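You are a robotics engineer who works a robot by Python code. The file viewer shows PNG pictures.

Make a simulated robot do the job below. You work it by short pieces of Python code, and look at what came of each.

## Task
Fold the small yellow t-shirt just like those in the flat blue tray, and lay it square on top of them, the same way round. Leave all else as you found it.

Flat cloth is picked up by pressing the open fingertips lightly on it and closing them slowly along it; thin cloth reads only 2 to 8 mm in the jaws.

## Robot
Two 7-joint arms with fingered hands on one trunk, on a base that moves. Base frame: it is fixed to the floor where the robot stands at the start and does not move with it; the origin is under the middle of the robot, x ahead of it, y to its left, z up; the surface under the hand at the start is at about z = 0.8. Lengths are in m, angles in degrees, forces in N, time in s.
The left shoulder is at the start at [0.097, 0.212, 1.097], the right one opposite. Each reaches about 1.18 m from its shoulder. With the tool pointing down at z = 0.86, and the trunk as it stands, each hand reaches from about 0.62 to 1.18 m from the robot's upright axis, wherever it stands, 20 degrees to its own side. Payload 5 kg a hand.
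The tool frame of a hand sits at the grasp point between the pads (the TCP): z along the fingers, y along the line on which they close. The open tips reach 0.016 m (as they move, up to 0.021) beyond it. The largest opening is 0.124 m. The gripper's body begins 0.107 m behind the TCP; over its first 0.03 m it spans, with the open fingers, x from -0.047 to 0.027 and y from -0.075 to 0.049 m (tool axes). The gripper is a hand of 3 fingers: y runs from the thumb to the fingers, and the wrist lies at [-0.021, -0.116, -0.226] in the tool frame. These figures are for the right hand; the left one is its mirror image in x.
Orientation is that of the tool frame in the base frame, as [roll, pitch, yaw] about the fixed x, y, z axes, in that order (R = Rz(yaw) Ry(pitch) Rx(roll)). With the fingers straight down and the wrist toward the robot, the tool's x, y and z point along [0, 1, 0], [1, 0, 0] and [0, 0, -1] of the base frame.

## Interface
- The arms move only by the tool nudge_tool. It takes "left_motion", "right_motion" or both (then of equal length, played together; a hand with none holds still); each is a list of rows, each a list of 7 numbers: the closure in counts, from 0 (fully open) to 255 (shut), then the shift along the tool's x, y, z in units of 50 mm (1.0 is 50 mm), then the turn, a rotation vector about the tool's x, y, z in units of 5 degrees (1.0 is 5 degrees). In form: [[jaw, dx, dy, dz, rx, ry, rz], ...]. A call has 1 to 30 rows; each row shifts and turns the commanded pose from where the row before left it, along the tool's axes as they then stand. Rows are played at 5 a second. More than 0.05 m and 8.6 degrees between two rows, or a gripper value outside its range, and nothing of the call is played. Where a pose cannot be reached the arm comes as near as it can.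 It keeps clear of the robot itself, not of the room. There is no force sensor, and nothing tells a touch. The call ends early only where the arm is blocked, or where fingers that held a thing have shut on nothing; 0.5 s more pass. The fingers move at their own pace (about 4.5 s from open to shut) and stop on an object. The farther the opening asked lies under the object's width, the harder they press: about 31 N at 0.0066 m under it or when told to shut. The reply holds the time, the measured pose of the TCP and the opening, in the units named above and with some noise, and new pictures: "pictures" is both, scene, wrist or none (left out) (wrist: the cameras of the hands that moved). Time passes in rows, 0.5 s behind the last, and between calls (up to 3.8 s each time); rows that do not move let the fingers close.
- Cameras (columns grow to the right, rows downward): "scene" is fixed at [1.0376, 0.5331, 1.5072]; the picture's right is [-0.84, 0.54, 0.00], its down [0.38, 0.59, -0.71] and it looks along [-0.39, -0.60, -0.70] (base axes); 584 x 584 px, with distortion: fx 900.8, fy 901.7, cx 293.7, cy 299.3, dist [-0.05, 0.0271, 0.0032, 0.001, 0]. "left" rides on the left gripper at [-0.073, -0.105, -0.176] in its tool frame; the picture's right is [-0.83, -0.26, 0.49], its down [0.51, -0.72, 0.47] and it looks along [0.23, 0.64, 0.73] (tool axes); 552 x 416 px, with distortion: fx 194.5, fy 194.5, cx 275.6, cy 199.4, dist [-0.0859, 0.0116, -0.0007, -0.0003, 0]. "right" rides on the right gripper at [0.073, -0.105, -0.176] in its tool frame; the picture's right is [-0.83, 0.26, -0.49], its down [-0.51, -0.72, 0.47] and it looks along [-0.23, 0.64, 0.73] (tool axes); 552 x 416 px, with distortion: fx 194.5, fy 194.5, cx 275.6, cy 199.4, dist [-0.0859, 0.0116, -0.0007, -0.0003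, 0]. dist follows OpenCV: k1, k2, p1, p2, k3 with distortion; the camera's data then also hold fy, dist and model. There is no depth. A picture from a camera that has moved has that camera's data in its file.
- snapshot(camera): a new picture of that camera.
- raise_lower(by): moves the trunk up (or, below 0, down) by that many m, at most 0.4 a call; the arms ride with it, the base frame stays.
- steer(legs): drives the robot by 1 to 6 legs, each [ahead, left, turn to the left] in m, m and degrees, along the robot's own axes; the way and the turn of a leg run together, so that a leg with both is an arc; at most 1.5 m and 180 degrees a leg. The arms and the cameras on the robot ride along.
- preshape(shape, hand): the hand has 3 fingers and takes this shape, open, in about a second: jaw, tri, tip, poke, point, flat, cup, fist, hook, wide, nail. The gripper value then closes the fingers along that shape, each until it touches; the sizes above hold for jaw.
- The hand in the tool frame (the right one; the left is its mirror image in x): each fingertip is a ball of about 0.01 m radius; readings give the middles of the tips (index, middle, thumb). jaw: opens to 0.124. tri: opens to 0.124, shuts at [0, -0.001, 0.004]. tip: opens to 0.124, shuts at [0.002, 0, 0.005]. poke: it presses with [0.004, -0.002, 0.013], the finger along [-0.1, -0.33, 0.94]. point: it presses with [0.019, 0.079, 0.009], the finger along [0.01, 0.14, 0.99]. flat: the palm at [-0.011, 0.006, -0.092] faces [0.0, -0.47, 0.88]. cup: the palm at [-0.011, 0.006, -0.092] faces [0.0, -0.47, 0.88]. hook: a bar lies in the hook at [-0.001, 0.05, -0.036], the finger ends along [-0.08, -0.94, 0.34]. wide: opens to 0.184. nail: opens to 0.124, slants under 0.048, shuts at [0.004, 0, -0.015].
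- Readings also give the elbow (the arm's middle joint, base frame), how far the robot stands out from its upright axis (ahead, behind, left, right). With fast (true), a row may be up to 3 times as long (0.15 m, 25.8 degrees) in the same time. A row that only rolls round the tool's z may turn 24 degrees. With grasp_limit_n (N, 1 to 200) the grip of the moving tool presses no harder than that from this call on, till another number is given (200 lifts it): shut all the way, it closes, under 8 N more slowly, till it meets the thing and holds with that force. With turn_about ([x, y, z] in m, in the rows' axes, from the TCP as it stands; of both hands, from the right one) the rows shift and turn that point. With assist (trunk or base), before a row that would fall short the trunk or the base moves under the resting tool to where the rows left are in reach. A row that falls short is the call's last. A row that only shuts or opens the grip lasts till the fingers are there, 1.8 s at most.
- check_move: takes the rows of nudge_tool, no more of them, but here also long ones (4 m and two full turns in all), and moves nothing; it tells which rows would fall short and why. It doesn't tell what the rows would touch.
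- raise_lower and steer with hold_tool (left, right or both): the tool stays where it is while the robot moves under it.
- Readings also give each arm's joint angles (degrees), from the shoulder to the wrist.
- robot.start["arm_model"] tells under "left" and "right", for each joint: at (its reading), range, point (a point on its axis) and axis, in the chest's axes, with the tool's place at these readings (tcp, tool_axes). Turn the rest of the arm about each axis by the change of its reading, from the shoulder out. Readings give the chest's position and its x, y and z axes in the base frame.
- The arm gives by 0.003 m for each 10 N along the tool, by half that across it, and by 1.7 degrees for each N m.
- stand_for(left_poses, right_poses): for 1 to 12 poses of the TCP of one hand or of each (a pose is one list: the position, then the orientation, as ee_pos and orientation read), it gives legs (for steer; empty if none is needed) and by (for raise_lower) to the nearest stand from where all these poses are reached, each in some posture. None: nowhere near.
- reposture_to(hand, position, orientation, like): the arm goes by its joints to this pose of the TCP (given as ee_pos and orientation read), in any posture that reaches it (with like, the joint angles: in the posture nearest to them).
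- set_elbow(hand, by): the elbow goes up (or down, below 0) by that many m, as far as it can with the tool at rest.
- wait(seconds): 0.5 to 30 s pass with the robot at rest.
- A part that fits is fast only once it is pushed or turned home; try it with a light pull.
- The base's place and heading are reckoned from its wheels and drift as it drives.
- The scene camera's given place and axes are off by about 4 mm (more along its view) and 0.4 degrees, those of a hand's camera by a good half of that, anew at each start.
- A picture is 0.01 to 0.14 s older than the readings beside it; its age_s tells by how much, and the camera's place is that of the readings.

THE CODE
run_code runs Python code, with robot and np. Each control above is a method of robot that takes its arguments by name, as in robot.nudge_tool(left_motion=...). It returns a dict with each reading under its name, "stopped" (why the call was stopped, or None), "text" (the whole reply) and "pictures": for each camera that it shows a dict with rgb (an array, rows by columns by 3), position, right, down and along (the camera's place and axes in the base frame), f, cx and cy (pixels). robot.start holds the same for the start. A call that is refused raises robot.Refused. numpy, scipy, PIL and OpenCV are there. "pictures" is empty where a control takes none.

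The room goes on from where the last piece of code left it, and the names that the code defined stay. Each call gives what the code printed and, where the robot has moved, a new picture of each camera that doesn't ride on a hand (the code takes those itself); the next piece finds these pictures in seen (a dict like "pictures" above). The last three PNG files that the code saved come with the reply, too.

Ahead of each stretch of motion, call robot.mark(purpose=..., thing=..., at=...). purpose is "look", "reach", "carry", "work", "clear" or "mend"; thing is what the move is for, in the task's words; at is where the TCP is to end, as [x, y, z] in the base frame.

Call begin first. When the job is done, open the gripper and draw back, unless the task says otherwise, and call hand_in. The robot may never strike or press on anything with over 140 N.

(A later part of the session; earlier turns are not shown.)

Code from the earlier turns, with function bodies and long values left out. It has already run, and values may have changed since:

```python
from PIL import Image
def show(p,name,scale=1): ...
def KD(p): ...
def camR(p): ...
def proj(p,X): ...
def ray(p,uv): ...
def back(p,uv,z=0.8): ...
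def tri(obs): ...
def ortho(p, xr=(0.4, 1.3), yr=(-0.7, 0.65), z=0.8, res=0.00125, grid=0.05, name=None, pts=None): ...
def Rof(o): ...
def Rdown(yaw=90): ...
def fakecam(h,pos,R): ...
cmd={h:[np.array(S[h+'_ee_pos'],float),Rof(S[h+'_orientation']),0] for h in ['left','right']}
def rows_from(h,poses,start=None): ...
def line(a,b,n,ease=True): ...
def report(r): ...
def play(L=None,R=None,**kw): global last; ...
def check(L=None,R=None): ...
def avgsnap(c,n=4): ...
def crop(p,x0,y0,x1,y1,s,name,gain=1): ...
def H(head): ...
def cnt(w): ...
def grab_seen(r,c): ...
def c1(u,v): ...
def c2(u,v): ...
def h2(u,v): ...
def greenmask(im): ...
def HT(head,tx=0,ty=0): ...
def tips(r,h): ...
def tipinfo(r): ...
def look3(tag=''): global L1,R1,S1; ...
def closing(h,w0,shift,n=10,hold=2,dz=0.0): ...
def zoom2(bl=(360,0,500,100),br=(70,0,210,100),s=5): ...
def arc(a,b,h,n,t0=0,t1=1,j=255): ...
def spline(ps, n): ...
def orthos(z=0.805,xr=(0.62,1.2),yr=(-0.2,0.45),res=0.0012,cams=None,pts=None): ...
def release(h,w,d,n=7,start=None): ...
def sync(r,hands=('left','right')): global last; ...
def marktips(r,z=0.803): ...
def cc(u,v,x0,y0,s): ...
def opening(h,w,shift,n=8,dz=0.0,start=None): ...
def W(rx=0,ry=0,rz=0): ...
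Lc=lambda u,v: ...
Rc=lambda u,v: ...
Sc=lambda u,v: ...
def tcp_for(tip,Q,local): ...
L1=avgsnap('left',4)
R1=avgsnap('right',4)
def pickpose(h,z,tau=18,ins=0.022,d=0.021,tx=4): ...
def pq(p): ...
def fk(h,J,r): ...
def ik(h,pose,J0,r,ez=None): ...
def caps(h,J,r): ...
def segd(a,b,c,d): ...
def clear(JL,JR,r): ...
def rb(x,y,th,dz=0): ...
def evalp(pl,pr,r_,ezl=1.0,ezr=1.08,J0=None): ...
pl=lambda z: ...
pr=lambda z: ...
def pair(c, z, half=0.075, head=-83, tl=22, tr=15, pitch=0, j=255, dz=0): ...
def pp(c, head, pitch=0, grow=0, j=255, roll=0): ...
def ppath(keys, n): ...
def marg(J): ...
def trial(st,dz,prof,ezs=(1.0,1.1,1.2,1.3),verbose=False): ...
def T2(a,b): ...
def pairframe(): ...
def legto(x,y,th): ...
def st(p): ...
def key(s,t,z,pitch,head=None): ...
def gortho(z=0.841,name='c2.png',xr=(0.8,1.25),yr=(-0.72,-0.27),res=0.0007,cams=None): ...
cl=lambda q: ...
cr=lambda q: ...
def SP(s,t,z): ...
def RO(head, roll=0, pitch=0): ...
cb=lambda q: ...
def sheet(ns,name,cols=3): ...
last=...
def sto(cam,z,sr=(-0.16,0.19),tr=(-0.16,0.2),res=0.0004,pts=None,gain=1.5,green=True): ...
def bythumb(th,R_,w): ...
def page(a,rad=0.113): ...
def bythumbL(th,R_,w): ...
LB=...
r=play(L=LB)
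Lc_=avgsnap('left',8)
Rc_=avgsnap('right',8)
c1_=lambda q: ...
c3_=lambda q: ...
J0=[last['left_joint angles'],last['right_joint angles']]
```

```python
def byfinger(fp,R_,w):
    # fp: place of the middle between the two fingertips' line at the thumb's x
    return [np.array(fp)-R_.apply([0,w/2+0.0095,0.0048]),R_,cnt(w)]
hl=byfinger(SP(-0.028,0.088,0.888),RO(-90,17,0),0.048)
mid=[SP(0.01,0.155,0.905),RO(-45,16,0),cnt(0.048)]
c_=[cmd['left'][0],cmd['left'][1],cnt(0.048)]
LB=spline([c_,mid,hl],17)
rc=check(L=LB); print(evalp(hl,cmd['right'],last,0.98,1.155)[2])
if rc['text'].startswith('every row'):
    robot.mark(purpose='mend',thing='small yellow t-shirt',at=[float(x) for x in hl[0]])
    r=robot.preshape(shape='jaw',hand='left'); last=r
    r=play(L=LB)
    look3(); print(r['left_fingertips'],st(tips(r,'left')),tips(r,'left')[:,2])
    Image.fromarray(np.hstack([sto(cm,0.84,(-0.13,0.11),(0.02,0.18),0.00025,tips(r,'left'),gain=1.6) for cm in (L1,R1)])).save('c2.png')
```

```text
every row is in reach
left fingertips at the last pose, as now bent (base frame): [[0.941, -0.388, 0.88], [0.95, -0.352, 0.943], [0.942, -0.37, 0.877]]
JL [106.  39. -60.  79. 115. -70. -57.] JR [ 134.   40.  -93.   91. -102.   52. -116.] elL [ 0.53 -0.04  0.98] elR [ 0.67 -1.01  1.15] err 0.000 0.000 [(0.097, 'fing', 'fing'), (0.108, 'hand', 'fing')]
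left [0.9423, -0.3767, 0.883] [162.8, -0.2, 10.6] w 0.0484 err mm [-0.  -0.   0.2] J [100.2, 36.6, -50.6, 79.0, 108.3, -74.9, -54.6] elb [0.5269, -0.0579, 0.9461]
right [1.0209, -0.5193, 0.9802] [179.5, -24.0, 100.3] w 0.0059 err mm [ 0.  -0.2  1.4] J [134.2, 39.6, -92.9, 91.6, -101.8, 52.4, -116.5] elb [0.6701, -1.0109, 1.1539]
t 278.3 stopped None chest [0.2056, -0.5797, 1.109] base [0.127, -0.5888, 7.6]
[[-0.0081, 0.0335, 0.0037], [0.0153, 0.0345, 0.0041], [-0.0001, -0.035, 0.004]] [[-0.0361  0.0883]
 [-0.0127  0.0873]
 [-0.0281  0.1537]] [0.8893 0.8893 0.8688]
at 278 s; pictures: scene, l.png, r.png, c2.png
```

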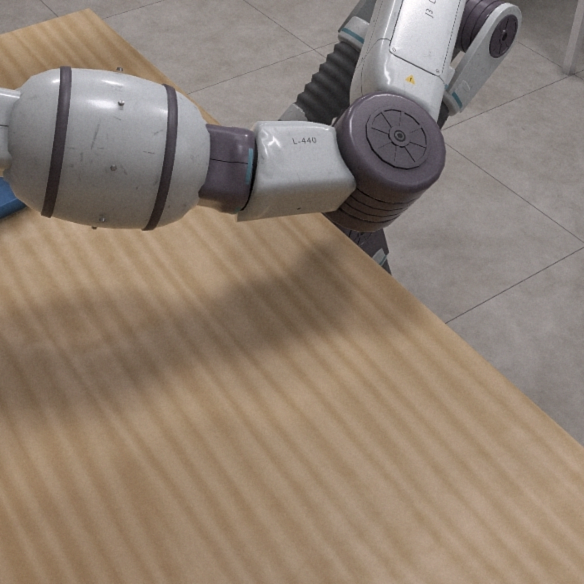

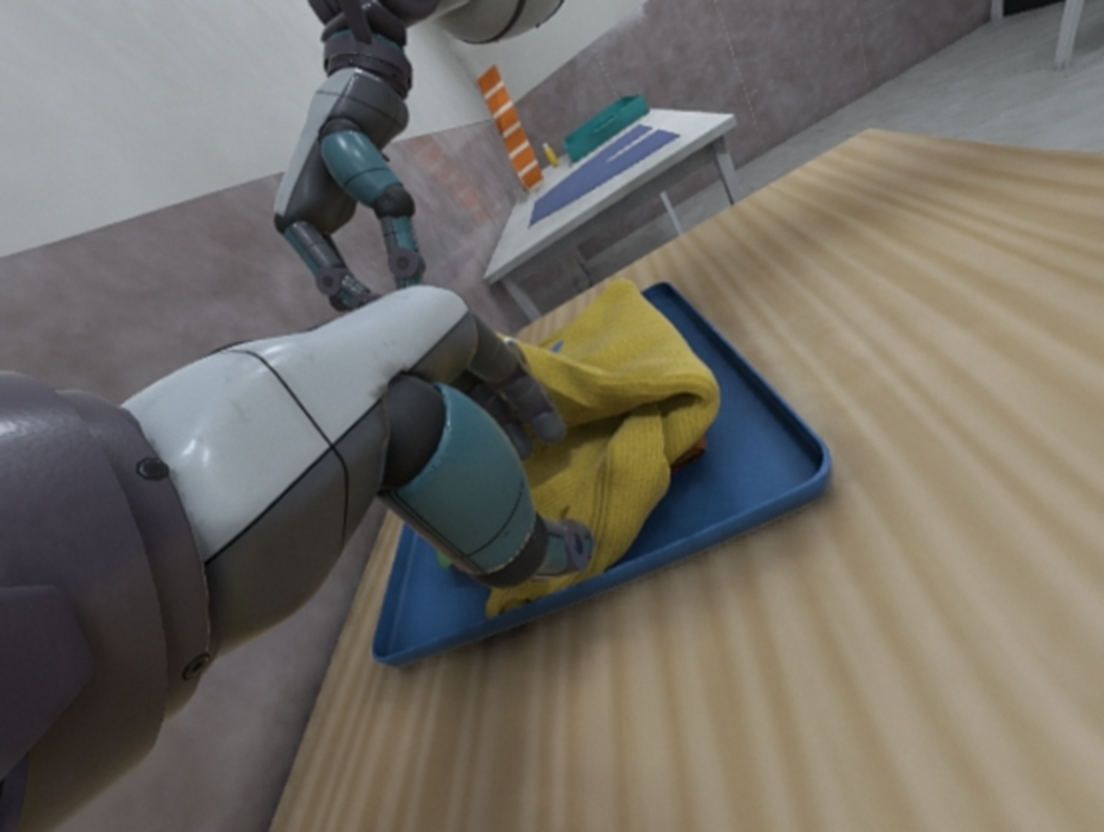

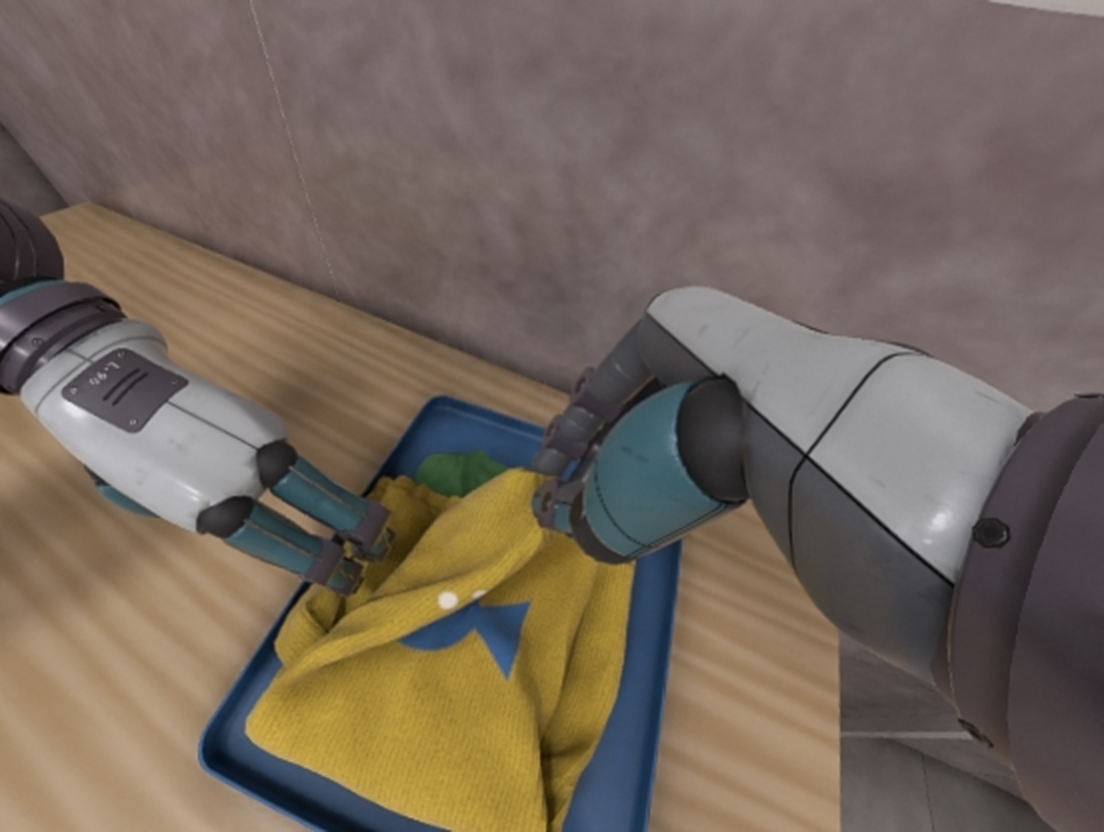

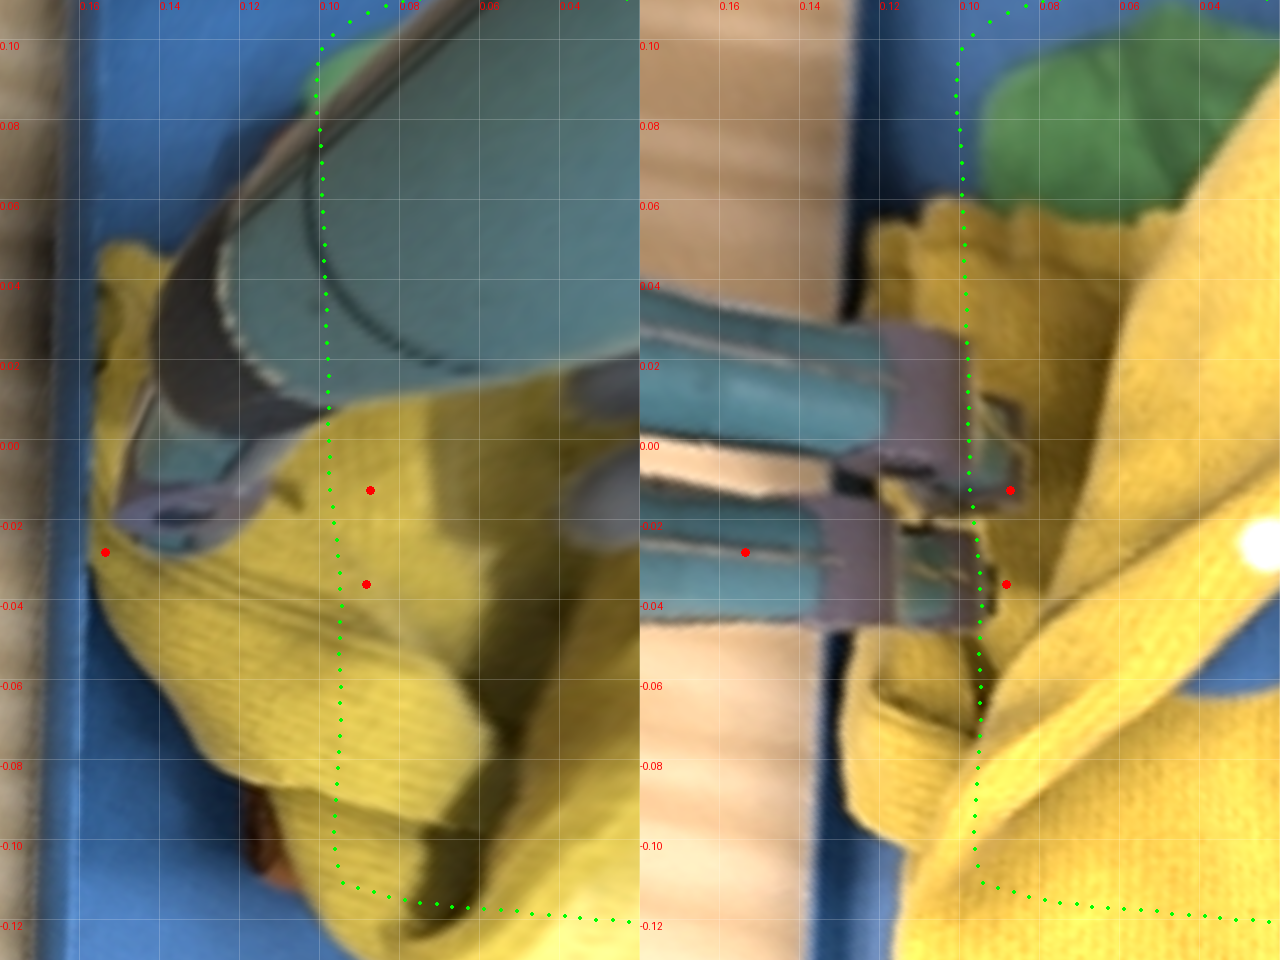

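```python
Ld_=avgsnap('left',8)
crop(Ld_,235,165,375,315,7,'c1.png',gain=1.9)
# intersect seam points seen now with the seam polyline seen from above
seam_top=[c1_(q) for q in [(515,712),(400,712),(320,700),(295,670),(270,615),(235,575),(205,535),(185,470),(160,425)]]
dens=np.vstack([np.linspace(seam_top[i],seam_top[i+1],12) for i in range(len(seam_top)-1)])
for b in [(312,218),(305,230),(301,243),(298,255),(296,268),(293,280)]:
    best=min(((np.linalg.norm(tri([(Lc_,a),(Ld_,b)])[1]),tuple(a)) for a in dens)); p,e=tri([(Lc_,best[1]),(Ld_,b)]); print(b,st(p),p[2].round(3),round(best[0],1))
print('rim',[ (st(back(Ld_,q,z)).tolist()) for z in (0.815,0.82,0.825) for q in [(330,277)]],[ (st(back(Lc_,c1_((140,560)),z)).tolist()) for z in (0.815,0.82,0.825)])
```

```text
(312, 218) [-0.0706  0.0873] 0.853 0.3
(305, 230) [-0.0601  0.1116] 0.864 0.1
(301, 243) [-0.0479  0.1164] 0.854 0.1
(298, 255) [-0.0368  0.1221] 0.844 0.2
(296, 268) [-0.0256  0.1283] 0.832 0.3
(293, 280) [-0.0125  0.1312] 0.817 0.3
rim [[[-0.0577, 0.1476]], [[-0.0588, 0.1506]], [[-0.0599, 0.1537]]] [[[-0.0238, 0.1479]], [[-0.0244, 0.1467]], [[-0.025, 0.1455]]]
at 278 s; pictures: c1.png
```

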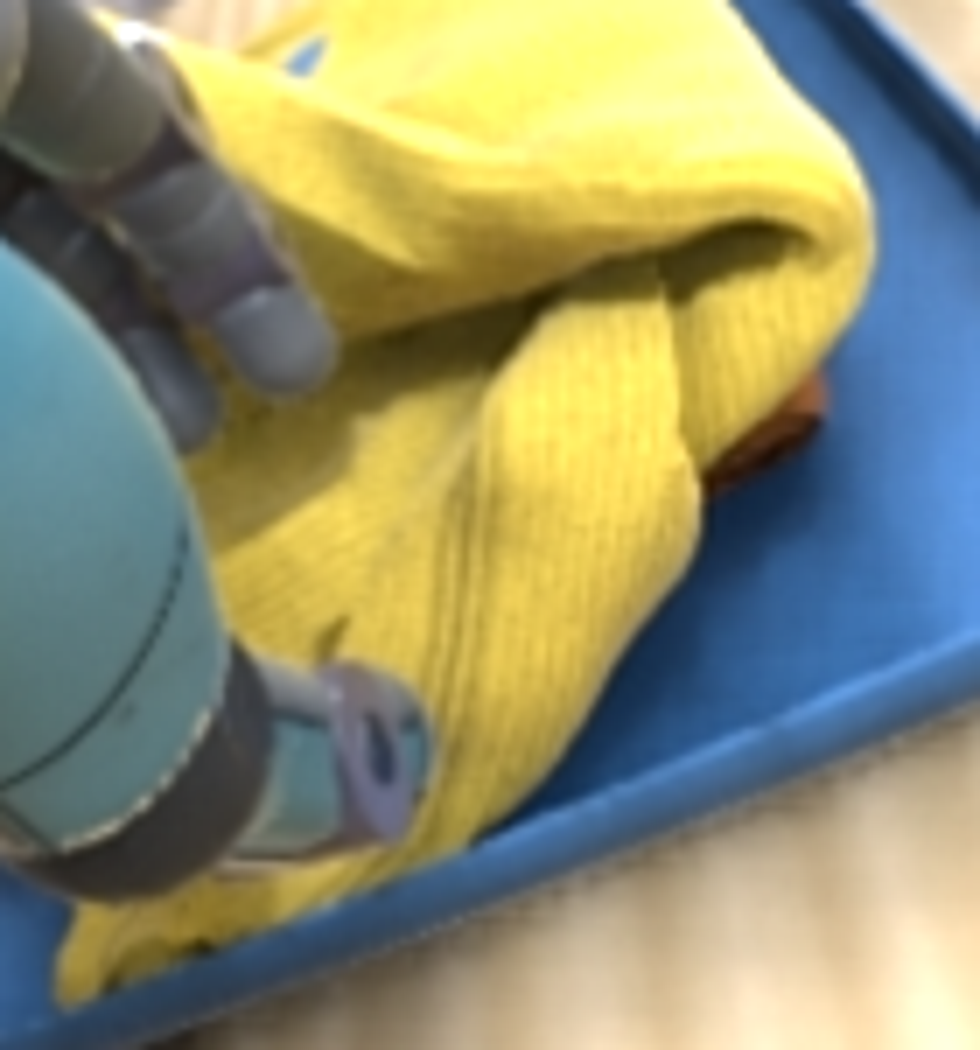

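```python
robot.mark(purpose='mend',thing='small yellow t-shirt',at=[float(x) for x in SP(-0.033,0.095,0.862)])
r=robot.set_elbow(hand='left',by=0.08); last=r; print(r['left_elbow'])
Fp=np.array([0.085,0.8575]); sC=-0.033
def two(th,fp=Fp,s_=sC):
    d=np.array(th)-fp; sp=np.linalg.norm(d); tilt=np.degrees(np.arctan2(-d[1],d[0]))
    return byfinger(SP(s_,fp[0],fp[1]),RO(-90,tilt,0),max(0,sp-0.0205))
d0=two((0.1515,0.839)); d0[2]=cmd['left'][2]
LB=line(cmd['left'],d0,6)
path=np.array([(0.1515,0.839),(0.136,0.8335),(0.123,0.834),(0.1165,0.841),(0.112,0.851),(0.1055,0.858)])
idx=[0.25,0.5,0.75,1,1.33,1.67,2,2.5,3,3.33,3.67,4,4.33,4.67,5]
LC=[two([np.interp(i,range(6),path[:,0]),np.interp(i,range(6),path[:,1])]) for i in idx]
LC[-1][2]=255; LC+=[LC[-1]]*2
rc=check(L=LB+LC)
print(evalp(LC[6],cmd['right'],last,0.97,1.155)[2])
r=play(L=LB)
look3(); print(st(tips(r,'left')),tips(r,'left')[:,2])
crop(L1,235,165,375,315,6,'c1.png',gain=1.9)
```

```text
[0.5242, -0.0281, 1.021]
every row is in reach
left fingertips at the last pose, as now bent (base frame): [[0.94, -0.438, 0.857], [0.963, -0.435, 0.858], [0.936, -0.37, 0.86]]
JL [104.  42. -68.  78. 136. -59. -73.] JR [ 134.   39.  -93.   91. -102.   52. -116.] elL [ 0.5  -0.03  0.97] elR [ 0.67 -1.01  1.15] err 0.000 0.000 [(0.111, 'fing', 'fing'), (0.122, 'hand', 'fing')]
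left [0.9382, -0.3809, 0.8534] [164.2, 0.0, 10.3] w 0.0487 err mm [ 0.3 -0.7  0.3] J [110.6, 41.4, -72.6, 79.5, 121.6, -63.8, -60.4] elb [0.5229, -0.03, 1.0081]
right [1.0209, -0.5192, 0.9801] [179.6, -24.0, 100.2] w 0.0059 err mm [ 0.  -0.1  1.3] J [134.2, 39.6, -92.8, 91.6, -101.8, 52.4, -116.5] elb [0.6701, -1.0109, 1.1539]
t 281.2 stopped None chest [0.2057, -0.5796, 1.1087] base [0.127, -0.5888, 7.6]
[[-0.0411  0.0848]
 [-0.0177  0.0837]
 [-0.0328  0.1506]] [0.859  0.8588 0.84  ]
at 283 s; pictures: scene, l.png, r.png, c1.png
```

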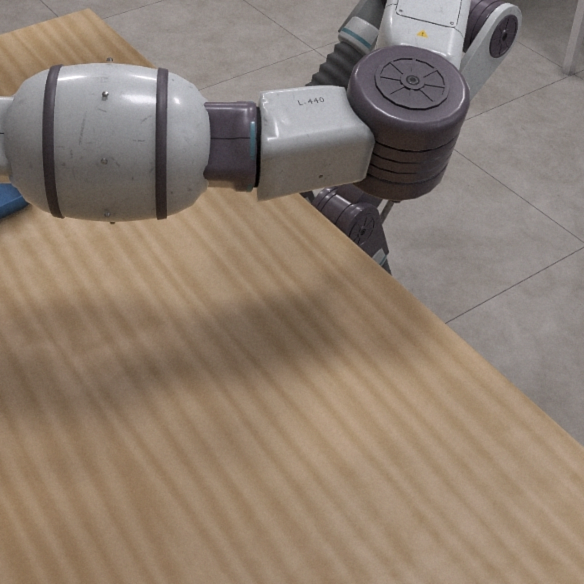

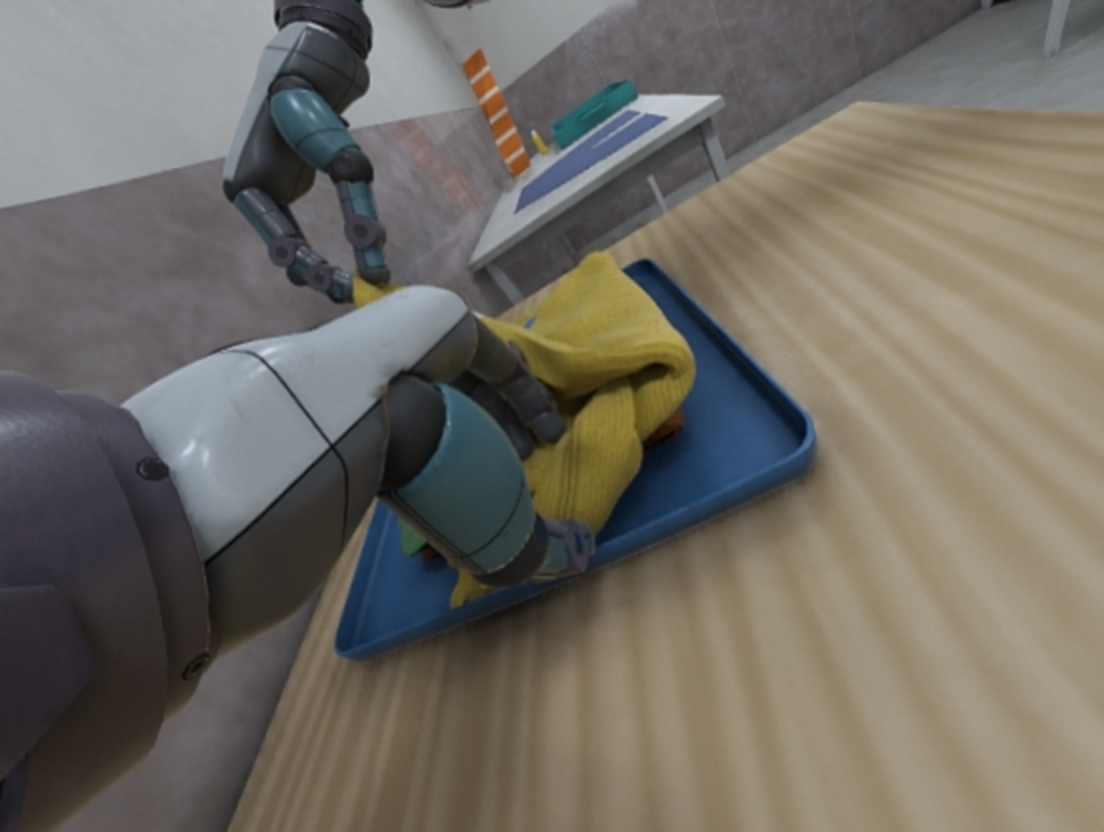

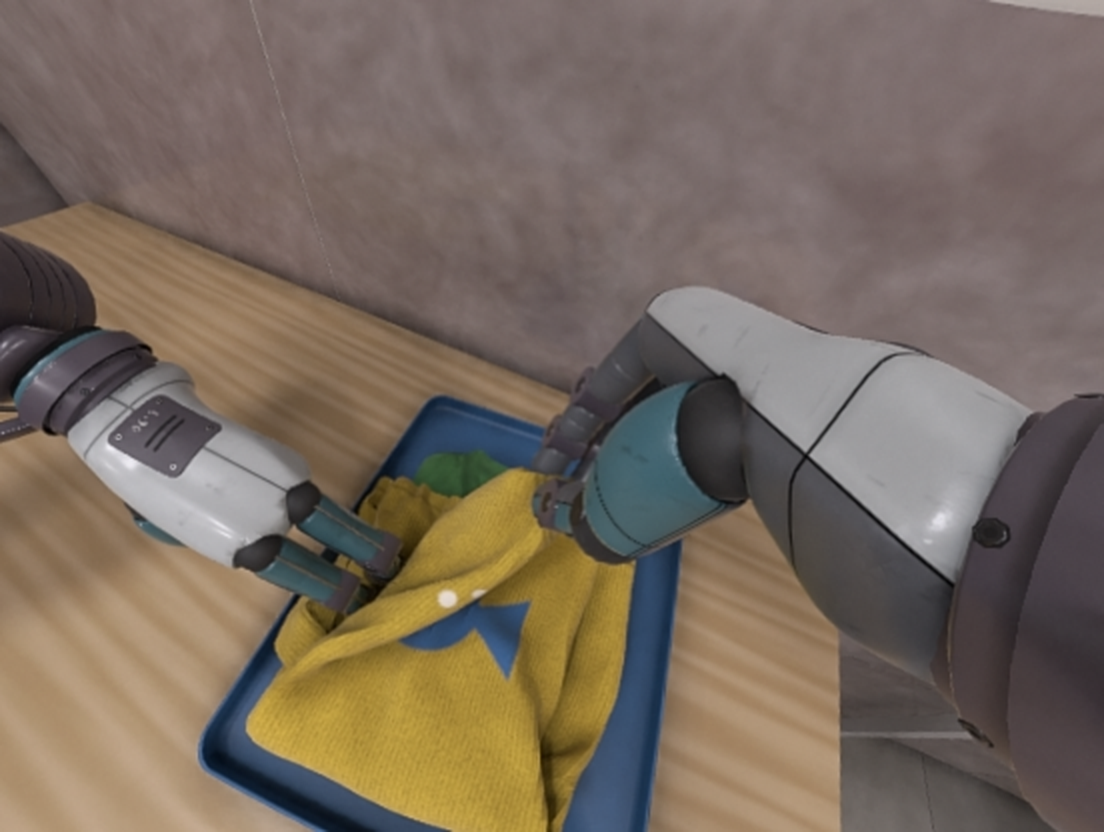

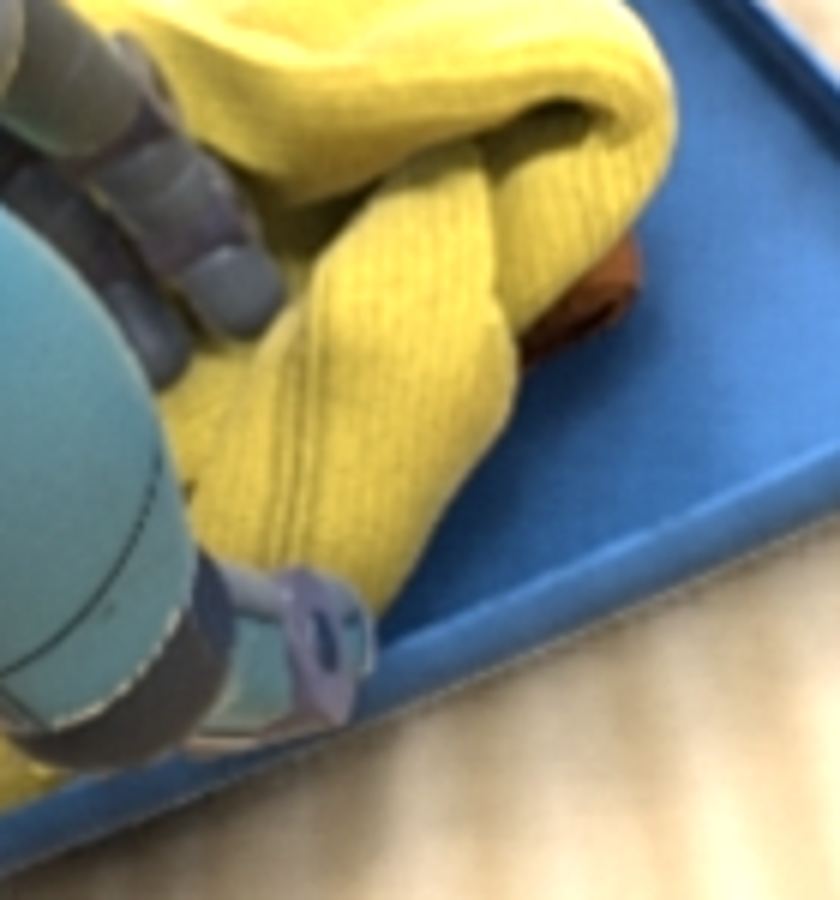

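```python
r=play(L=LC)
if r['stopped']: sync(r,hands=('left',))
look3(); print(r['left_fingertips'],st(tips(r,'left')),tips(r,'left')[:,2])
crop(L1,215,165,375,335,5,'c1.png',gain=1.9)
```

```text
left [0.9423, -0.4045, 0.8631] [-178.8, 0.1, 10.7] w 0.0062 err mm [-0.1 -0.3  0.6] J [120.1, 35.9, -81.8, 79.5, 110.5, -68.7, -47.8] elb [0.5641, -0.064, 1.0629]
right [1.0209, -0.5195, 0.9801] [179.5, -24.0, 100.2] w 0.0059 err mm [ 0.  -0.4  1.3] J [134.1, 39.6, -92.9, 91.6, -101.9, 52.4, -116.5] elb [0.6701, -1.0109, 1.1539]
t 286.5 stopped None chest [0.2056, -0.5799, 1.1093] base [0.127, -0.5888, 7.6]
[[-0.0078, 0.0122, 0.0051], [0.0148, 0.0115, 0.0037], [-0.001, -0.0072, 0.0013]] [[-0.0409  0.082 ]
 [-0.0183  0.0827]
 [-0.0341  0.1013]] [0.8578 0.8591 0.862 ]
at 288 s; pictures: scene, l.png, r.png, c1.png
```

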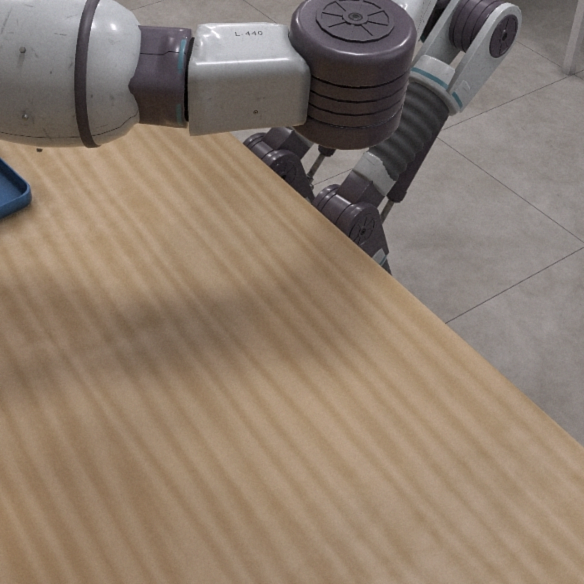

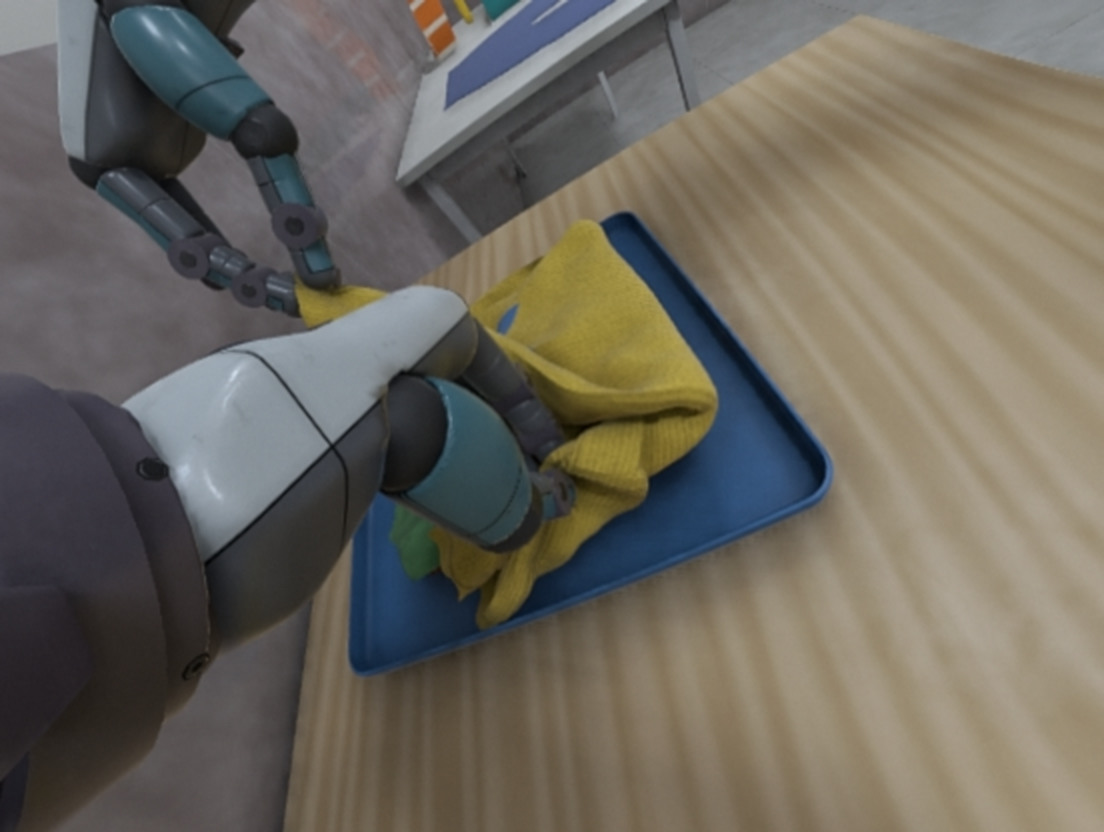

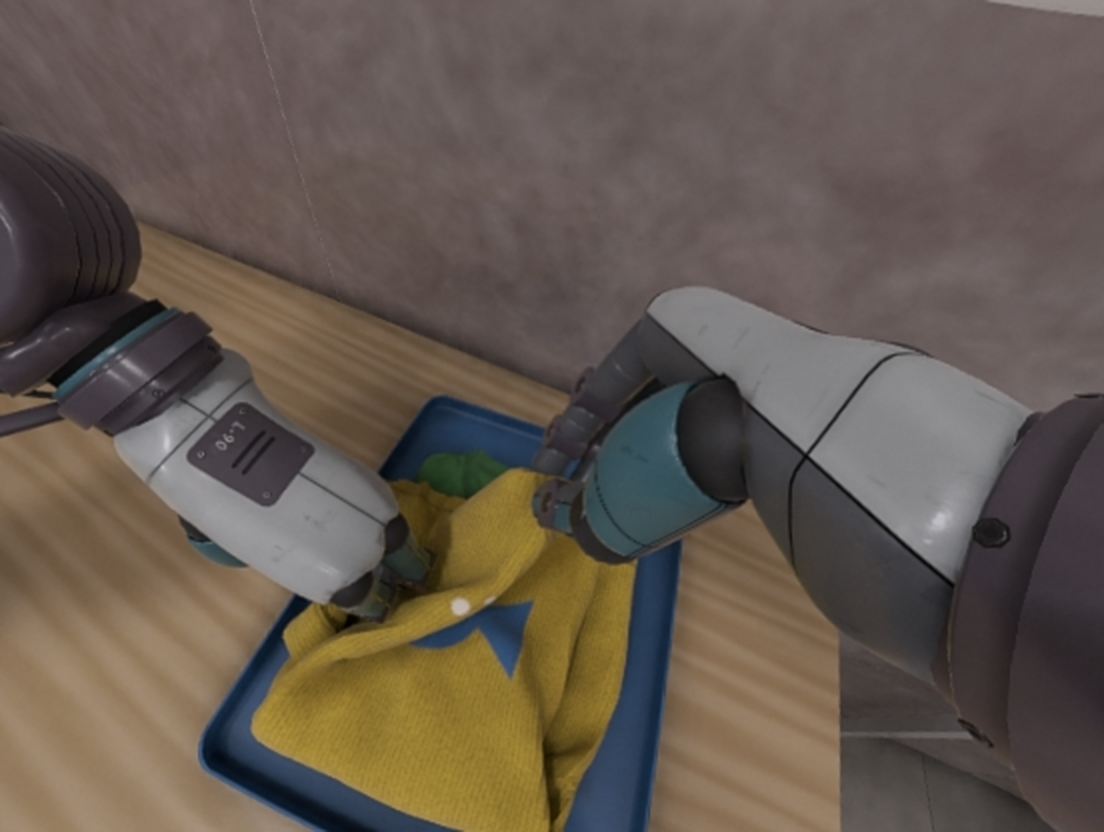

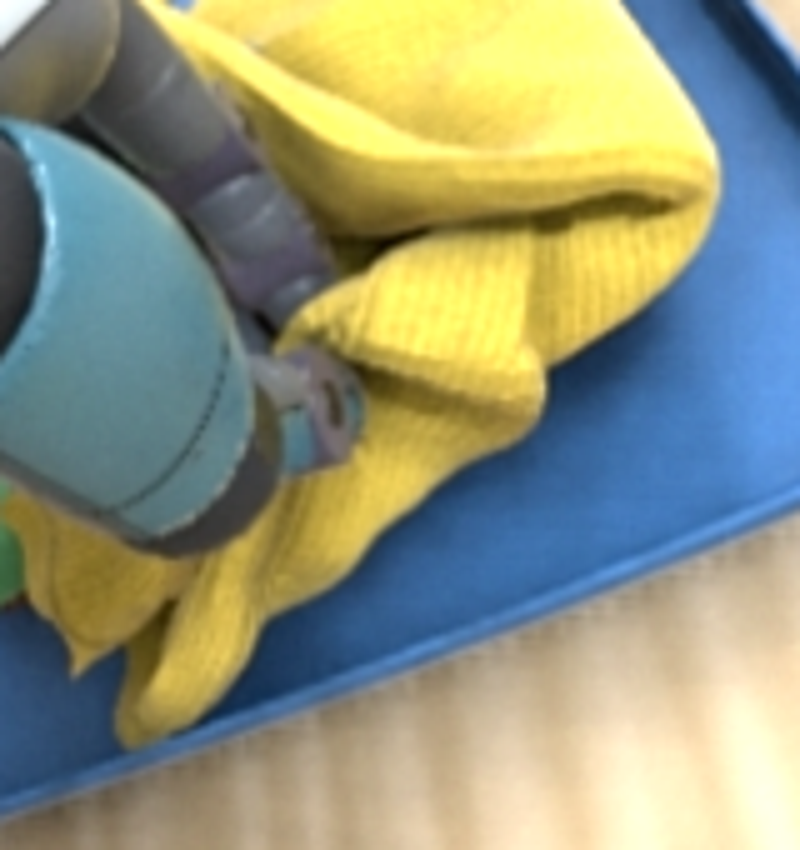

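```python
print(st(cmd['left'][0]))
LB=spline([cmd['left'],[SP(-0.024,0.102,0.885),RO(-90,8,0),255],[SP(-0.005,0.098,0.912),RO(-90,18,0),255]],8)
robot.mark(purpose='mend',thing='small yellow t-shirt',at=[float(x) for x in SP(0.0,0.045,0.875)])
r=play(L=LB)
if r['stopped']: sync(r,hands=('left',))
look3()
crop(L1,200,165,375,345,5,'c1.png',gain=1.9)
```

```text
[-0.033   0.0944]
left [0.9688, -0.396, 0.912] [162.1, 0.2, 10.4] w 0.0059 err mm [-0.4 -0.4  0. ] J [114.7, 37.7, -71.8, 73.8, 124.1, -66.5, -59.6] elb [0.5499, -0.0528, 1.033]
right [1.021, -0.5194, 0.9801] [179.5, -24.0, 100.2] w 0.0059 err mm [ 0.1 -0.3  1.3] J [134.1, 39.6, -92.9, 91.6, -101.8, 52.4, -116.5] elb [0.6701, -1.0109, 1.1539]
t 290.8 stopped None chest [0.2056, -0.5798, 1.1091] base [0.127, -0.5888, 7.6]
at 293 s; pictures: scene, l.png, r.png, c1.png
```

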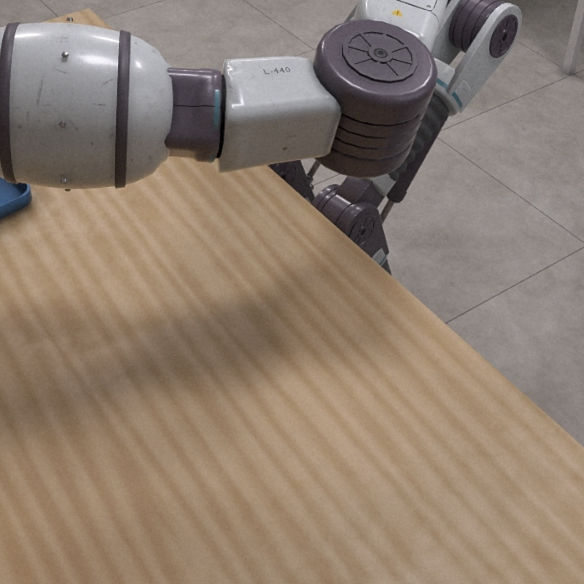

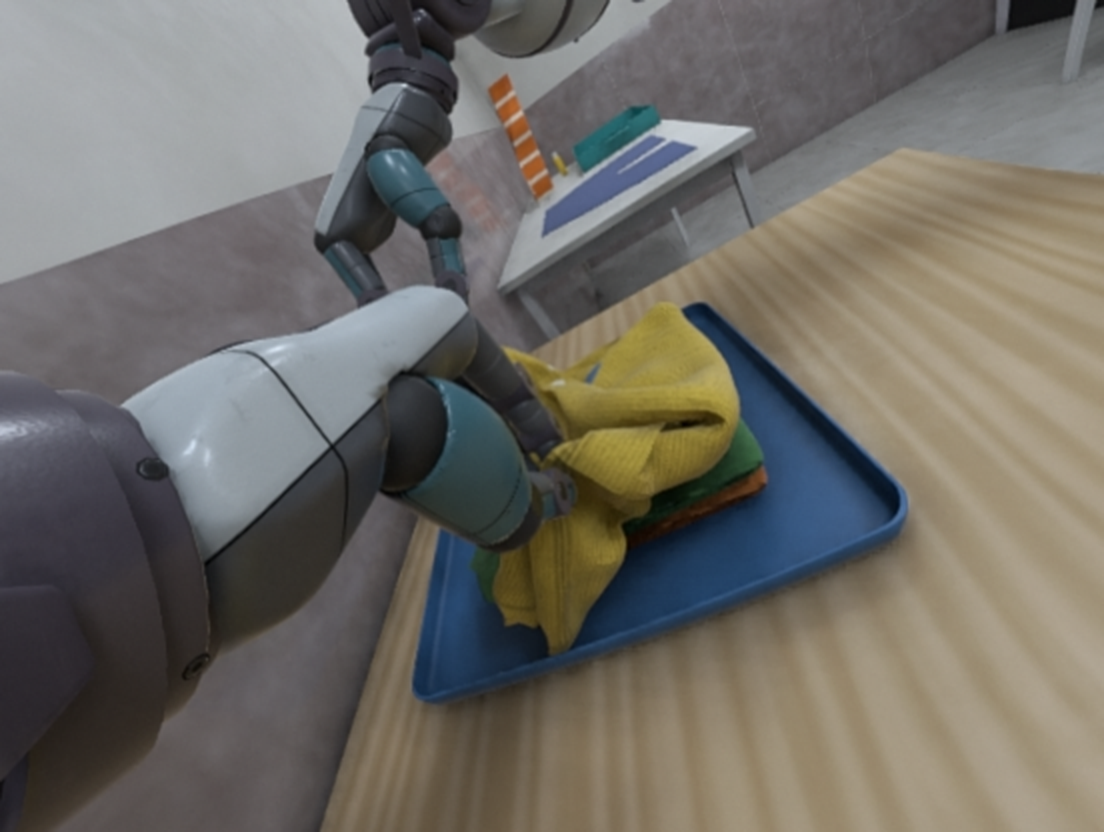

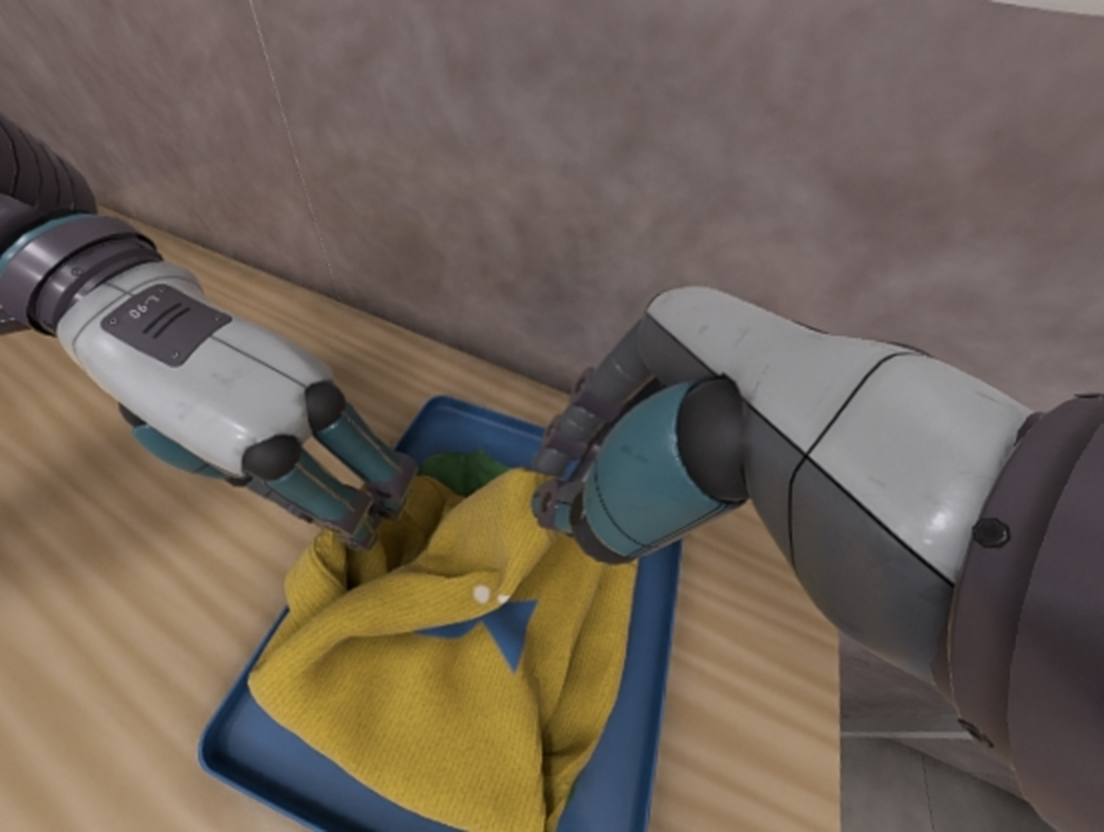

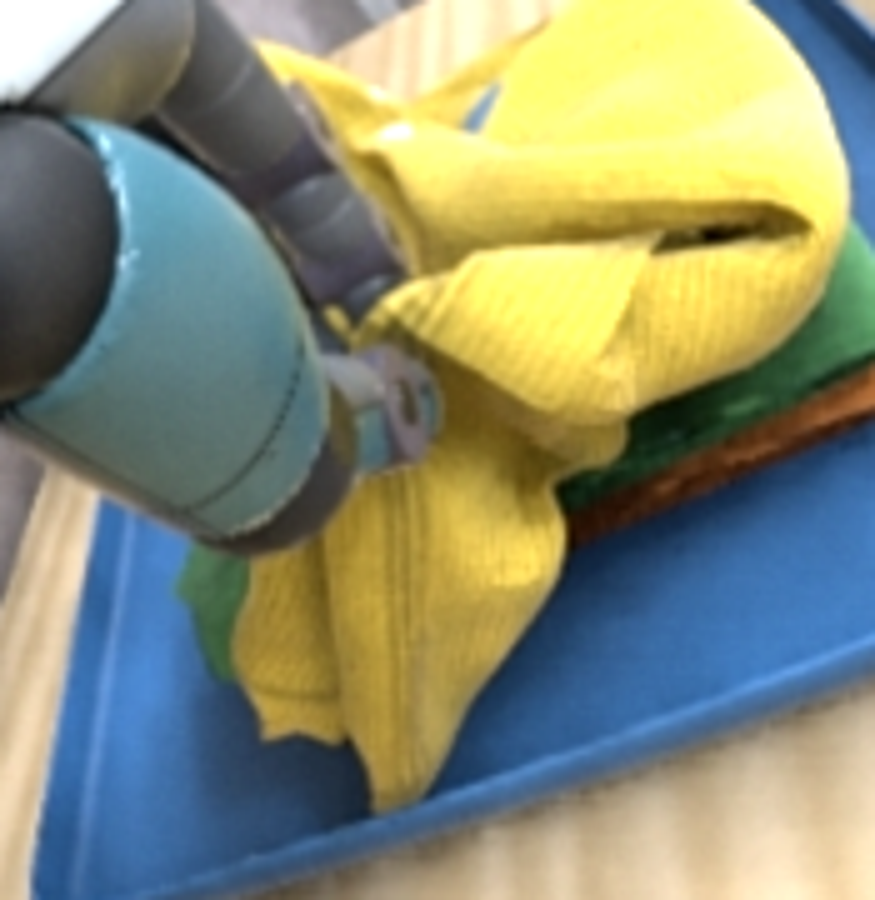

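```python
p,e=T2((736,425),(250,680)); print('fold L',st(p),p[2].round(3),e)
LB=spline([cmd['left'],[SP(-0.007,0.07,0.903),RO(-90,22,0),255],[SP(-0.012,0.046,0.887),RO(-90,25,0),255],[SP(-0.016,0.034,0.875),RO(-90,25,0),255]],10)
print(evalp(LB[-1],cmd['right'],last,1.0,1.155)[2])
r=play(L=LB)
if r['stopped']: sync(r,hands=('left',))
look3()
crop(L1,200,165,385,365,5,'c1.png',gain=1.9)
```

```text
fold L [-0.1092  0.104 ] 0.888 [3.6 3.8]
JL [110.  35. -72.  76. 128. -58. -63.] JR [ 134.   39.  -93.   91. -102.   52. -116.] elL [ 0.56 -0.07  1.  ] elR [ 0.67 -1.01  1.15] err 0.000 0.000 [(0.024, 'fing', 'fing'), (0.034, 'hand', 'fing')]
left [0.9694, -0.4599, 0.876] [155.0, 0.0, 10.4] w 0.0059 err mm [-0.7  0.6  1. ] J [108.8, 35.0, -69.7, 75.7, 125.8, -59.1, -62.2] elb [0.555, -0.0711, 0.991]
right [1.0209, -0.5193, 0.98] [179.5, -23.9, 100.3] w 0.0059 err mm [ 0.  -0.2  1.2] J [134.1, 39.6, -92.9, 91.6, -101.9, 52.4, -116.5] elb [0.6701, -1.0109, 1.1539]
t 295.6 stopped None chest [0.2055, -0.5797, 1.1095] base [0.127, -0.5888, 7.6]
at 298 s; pictures: scene, l.png, r.png, c1.png
```

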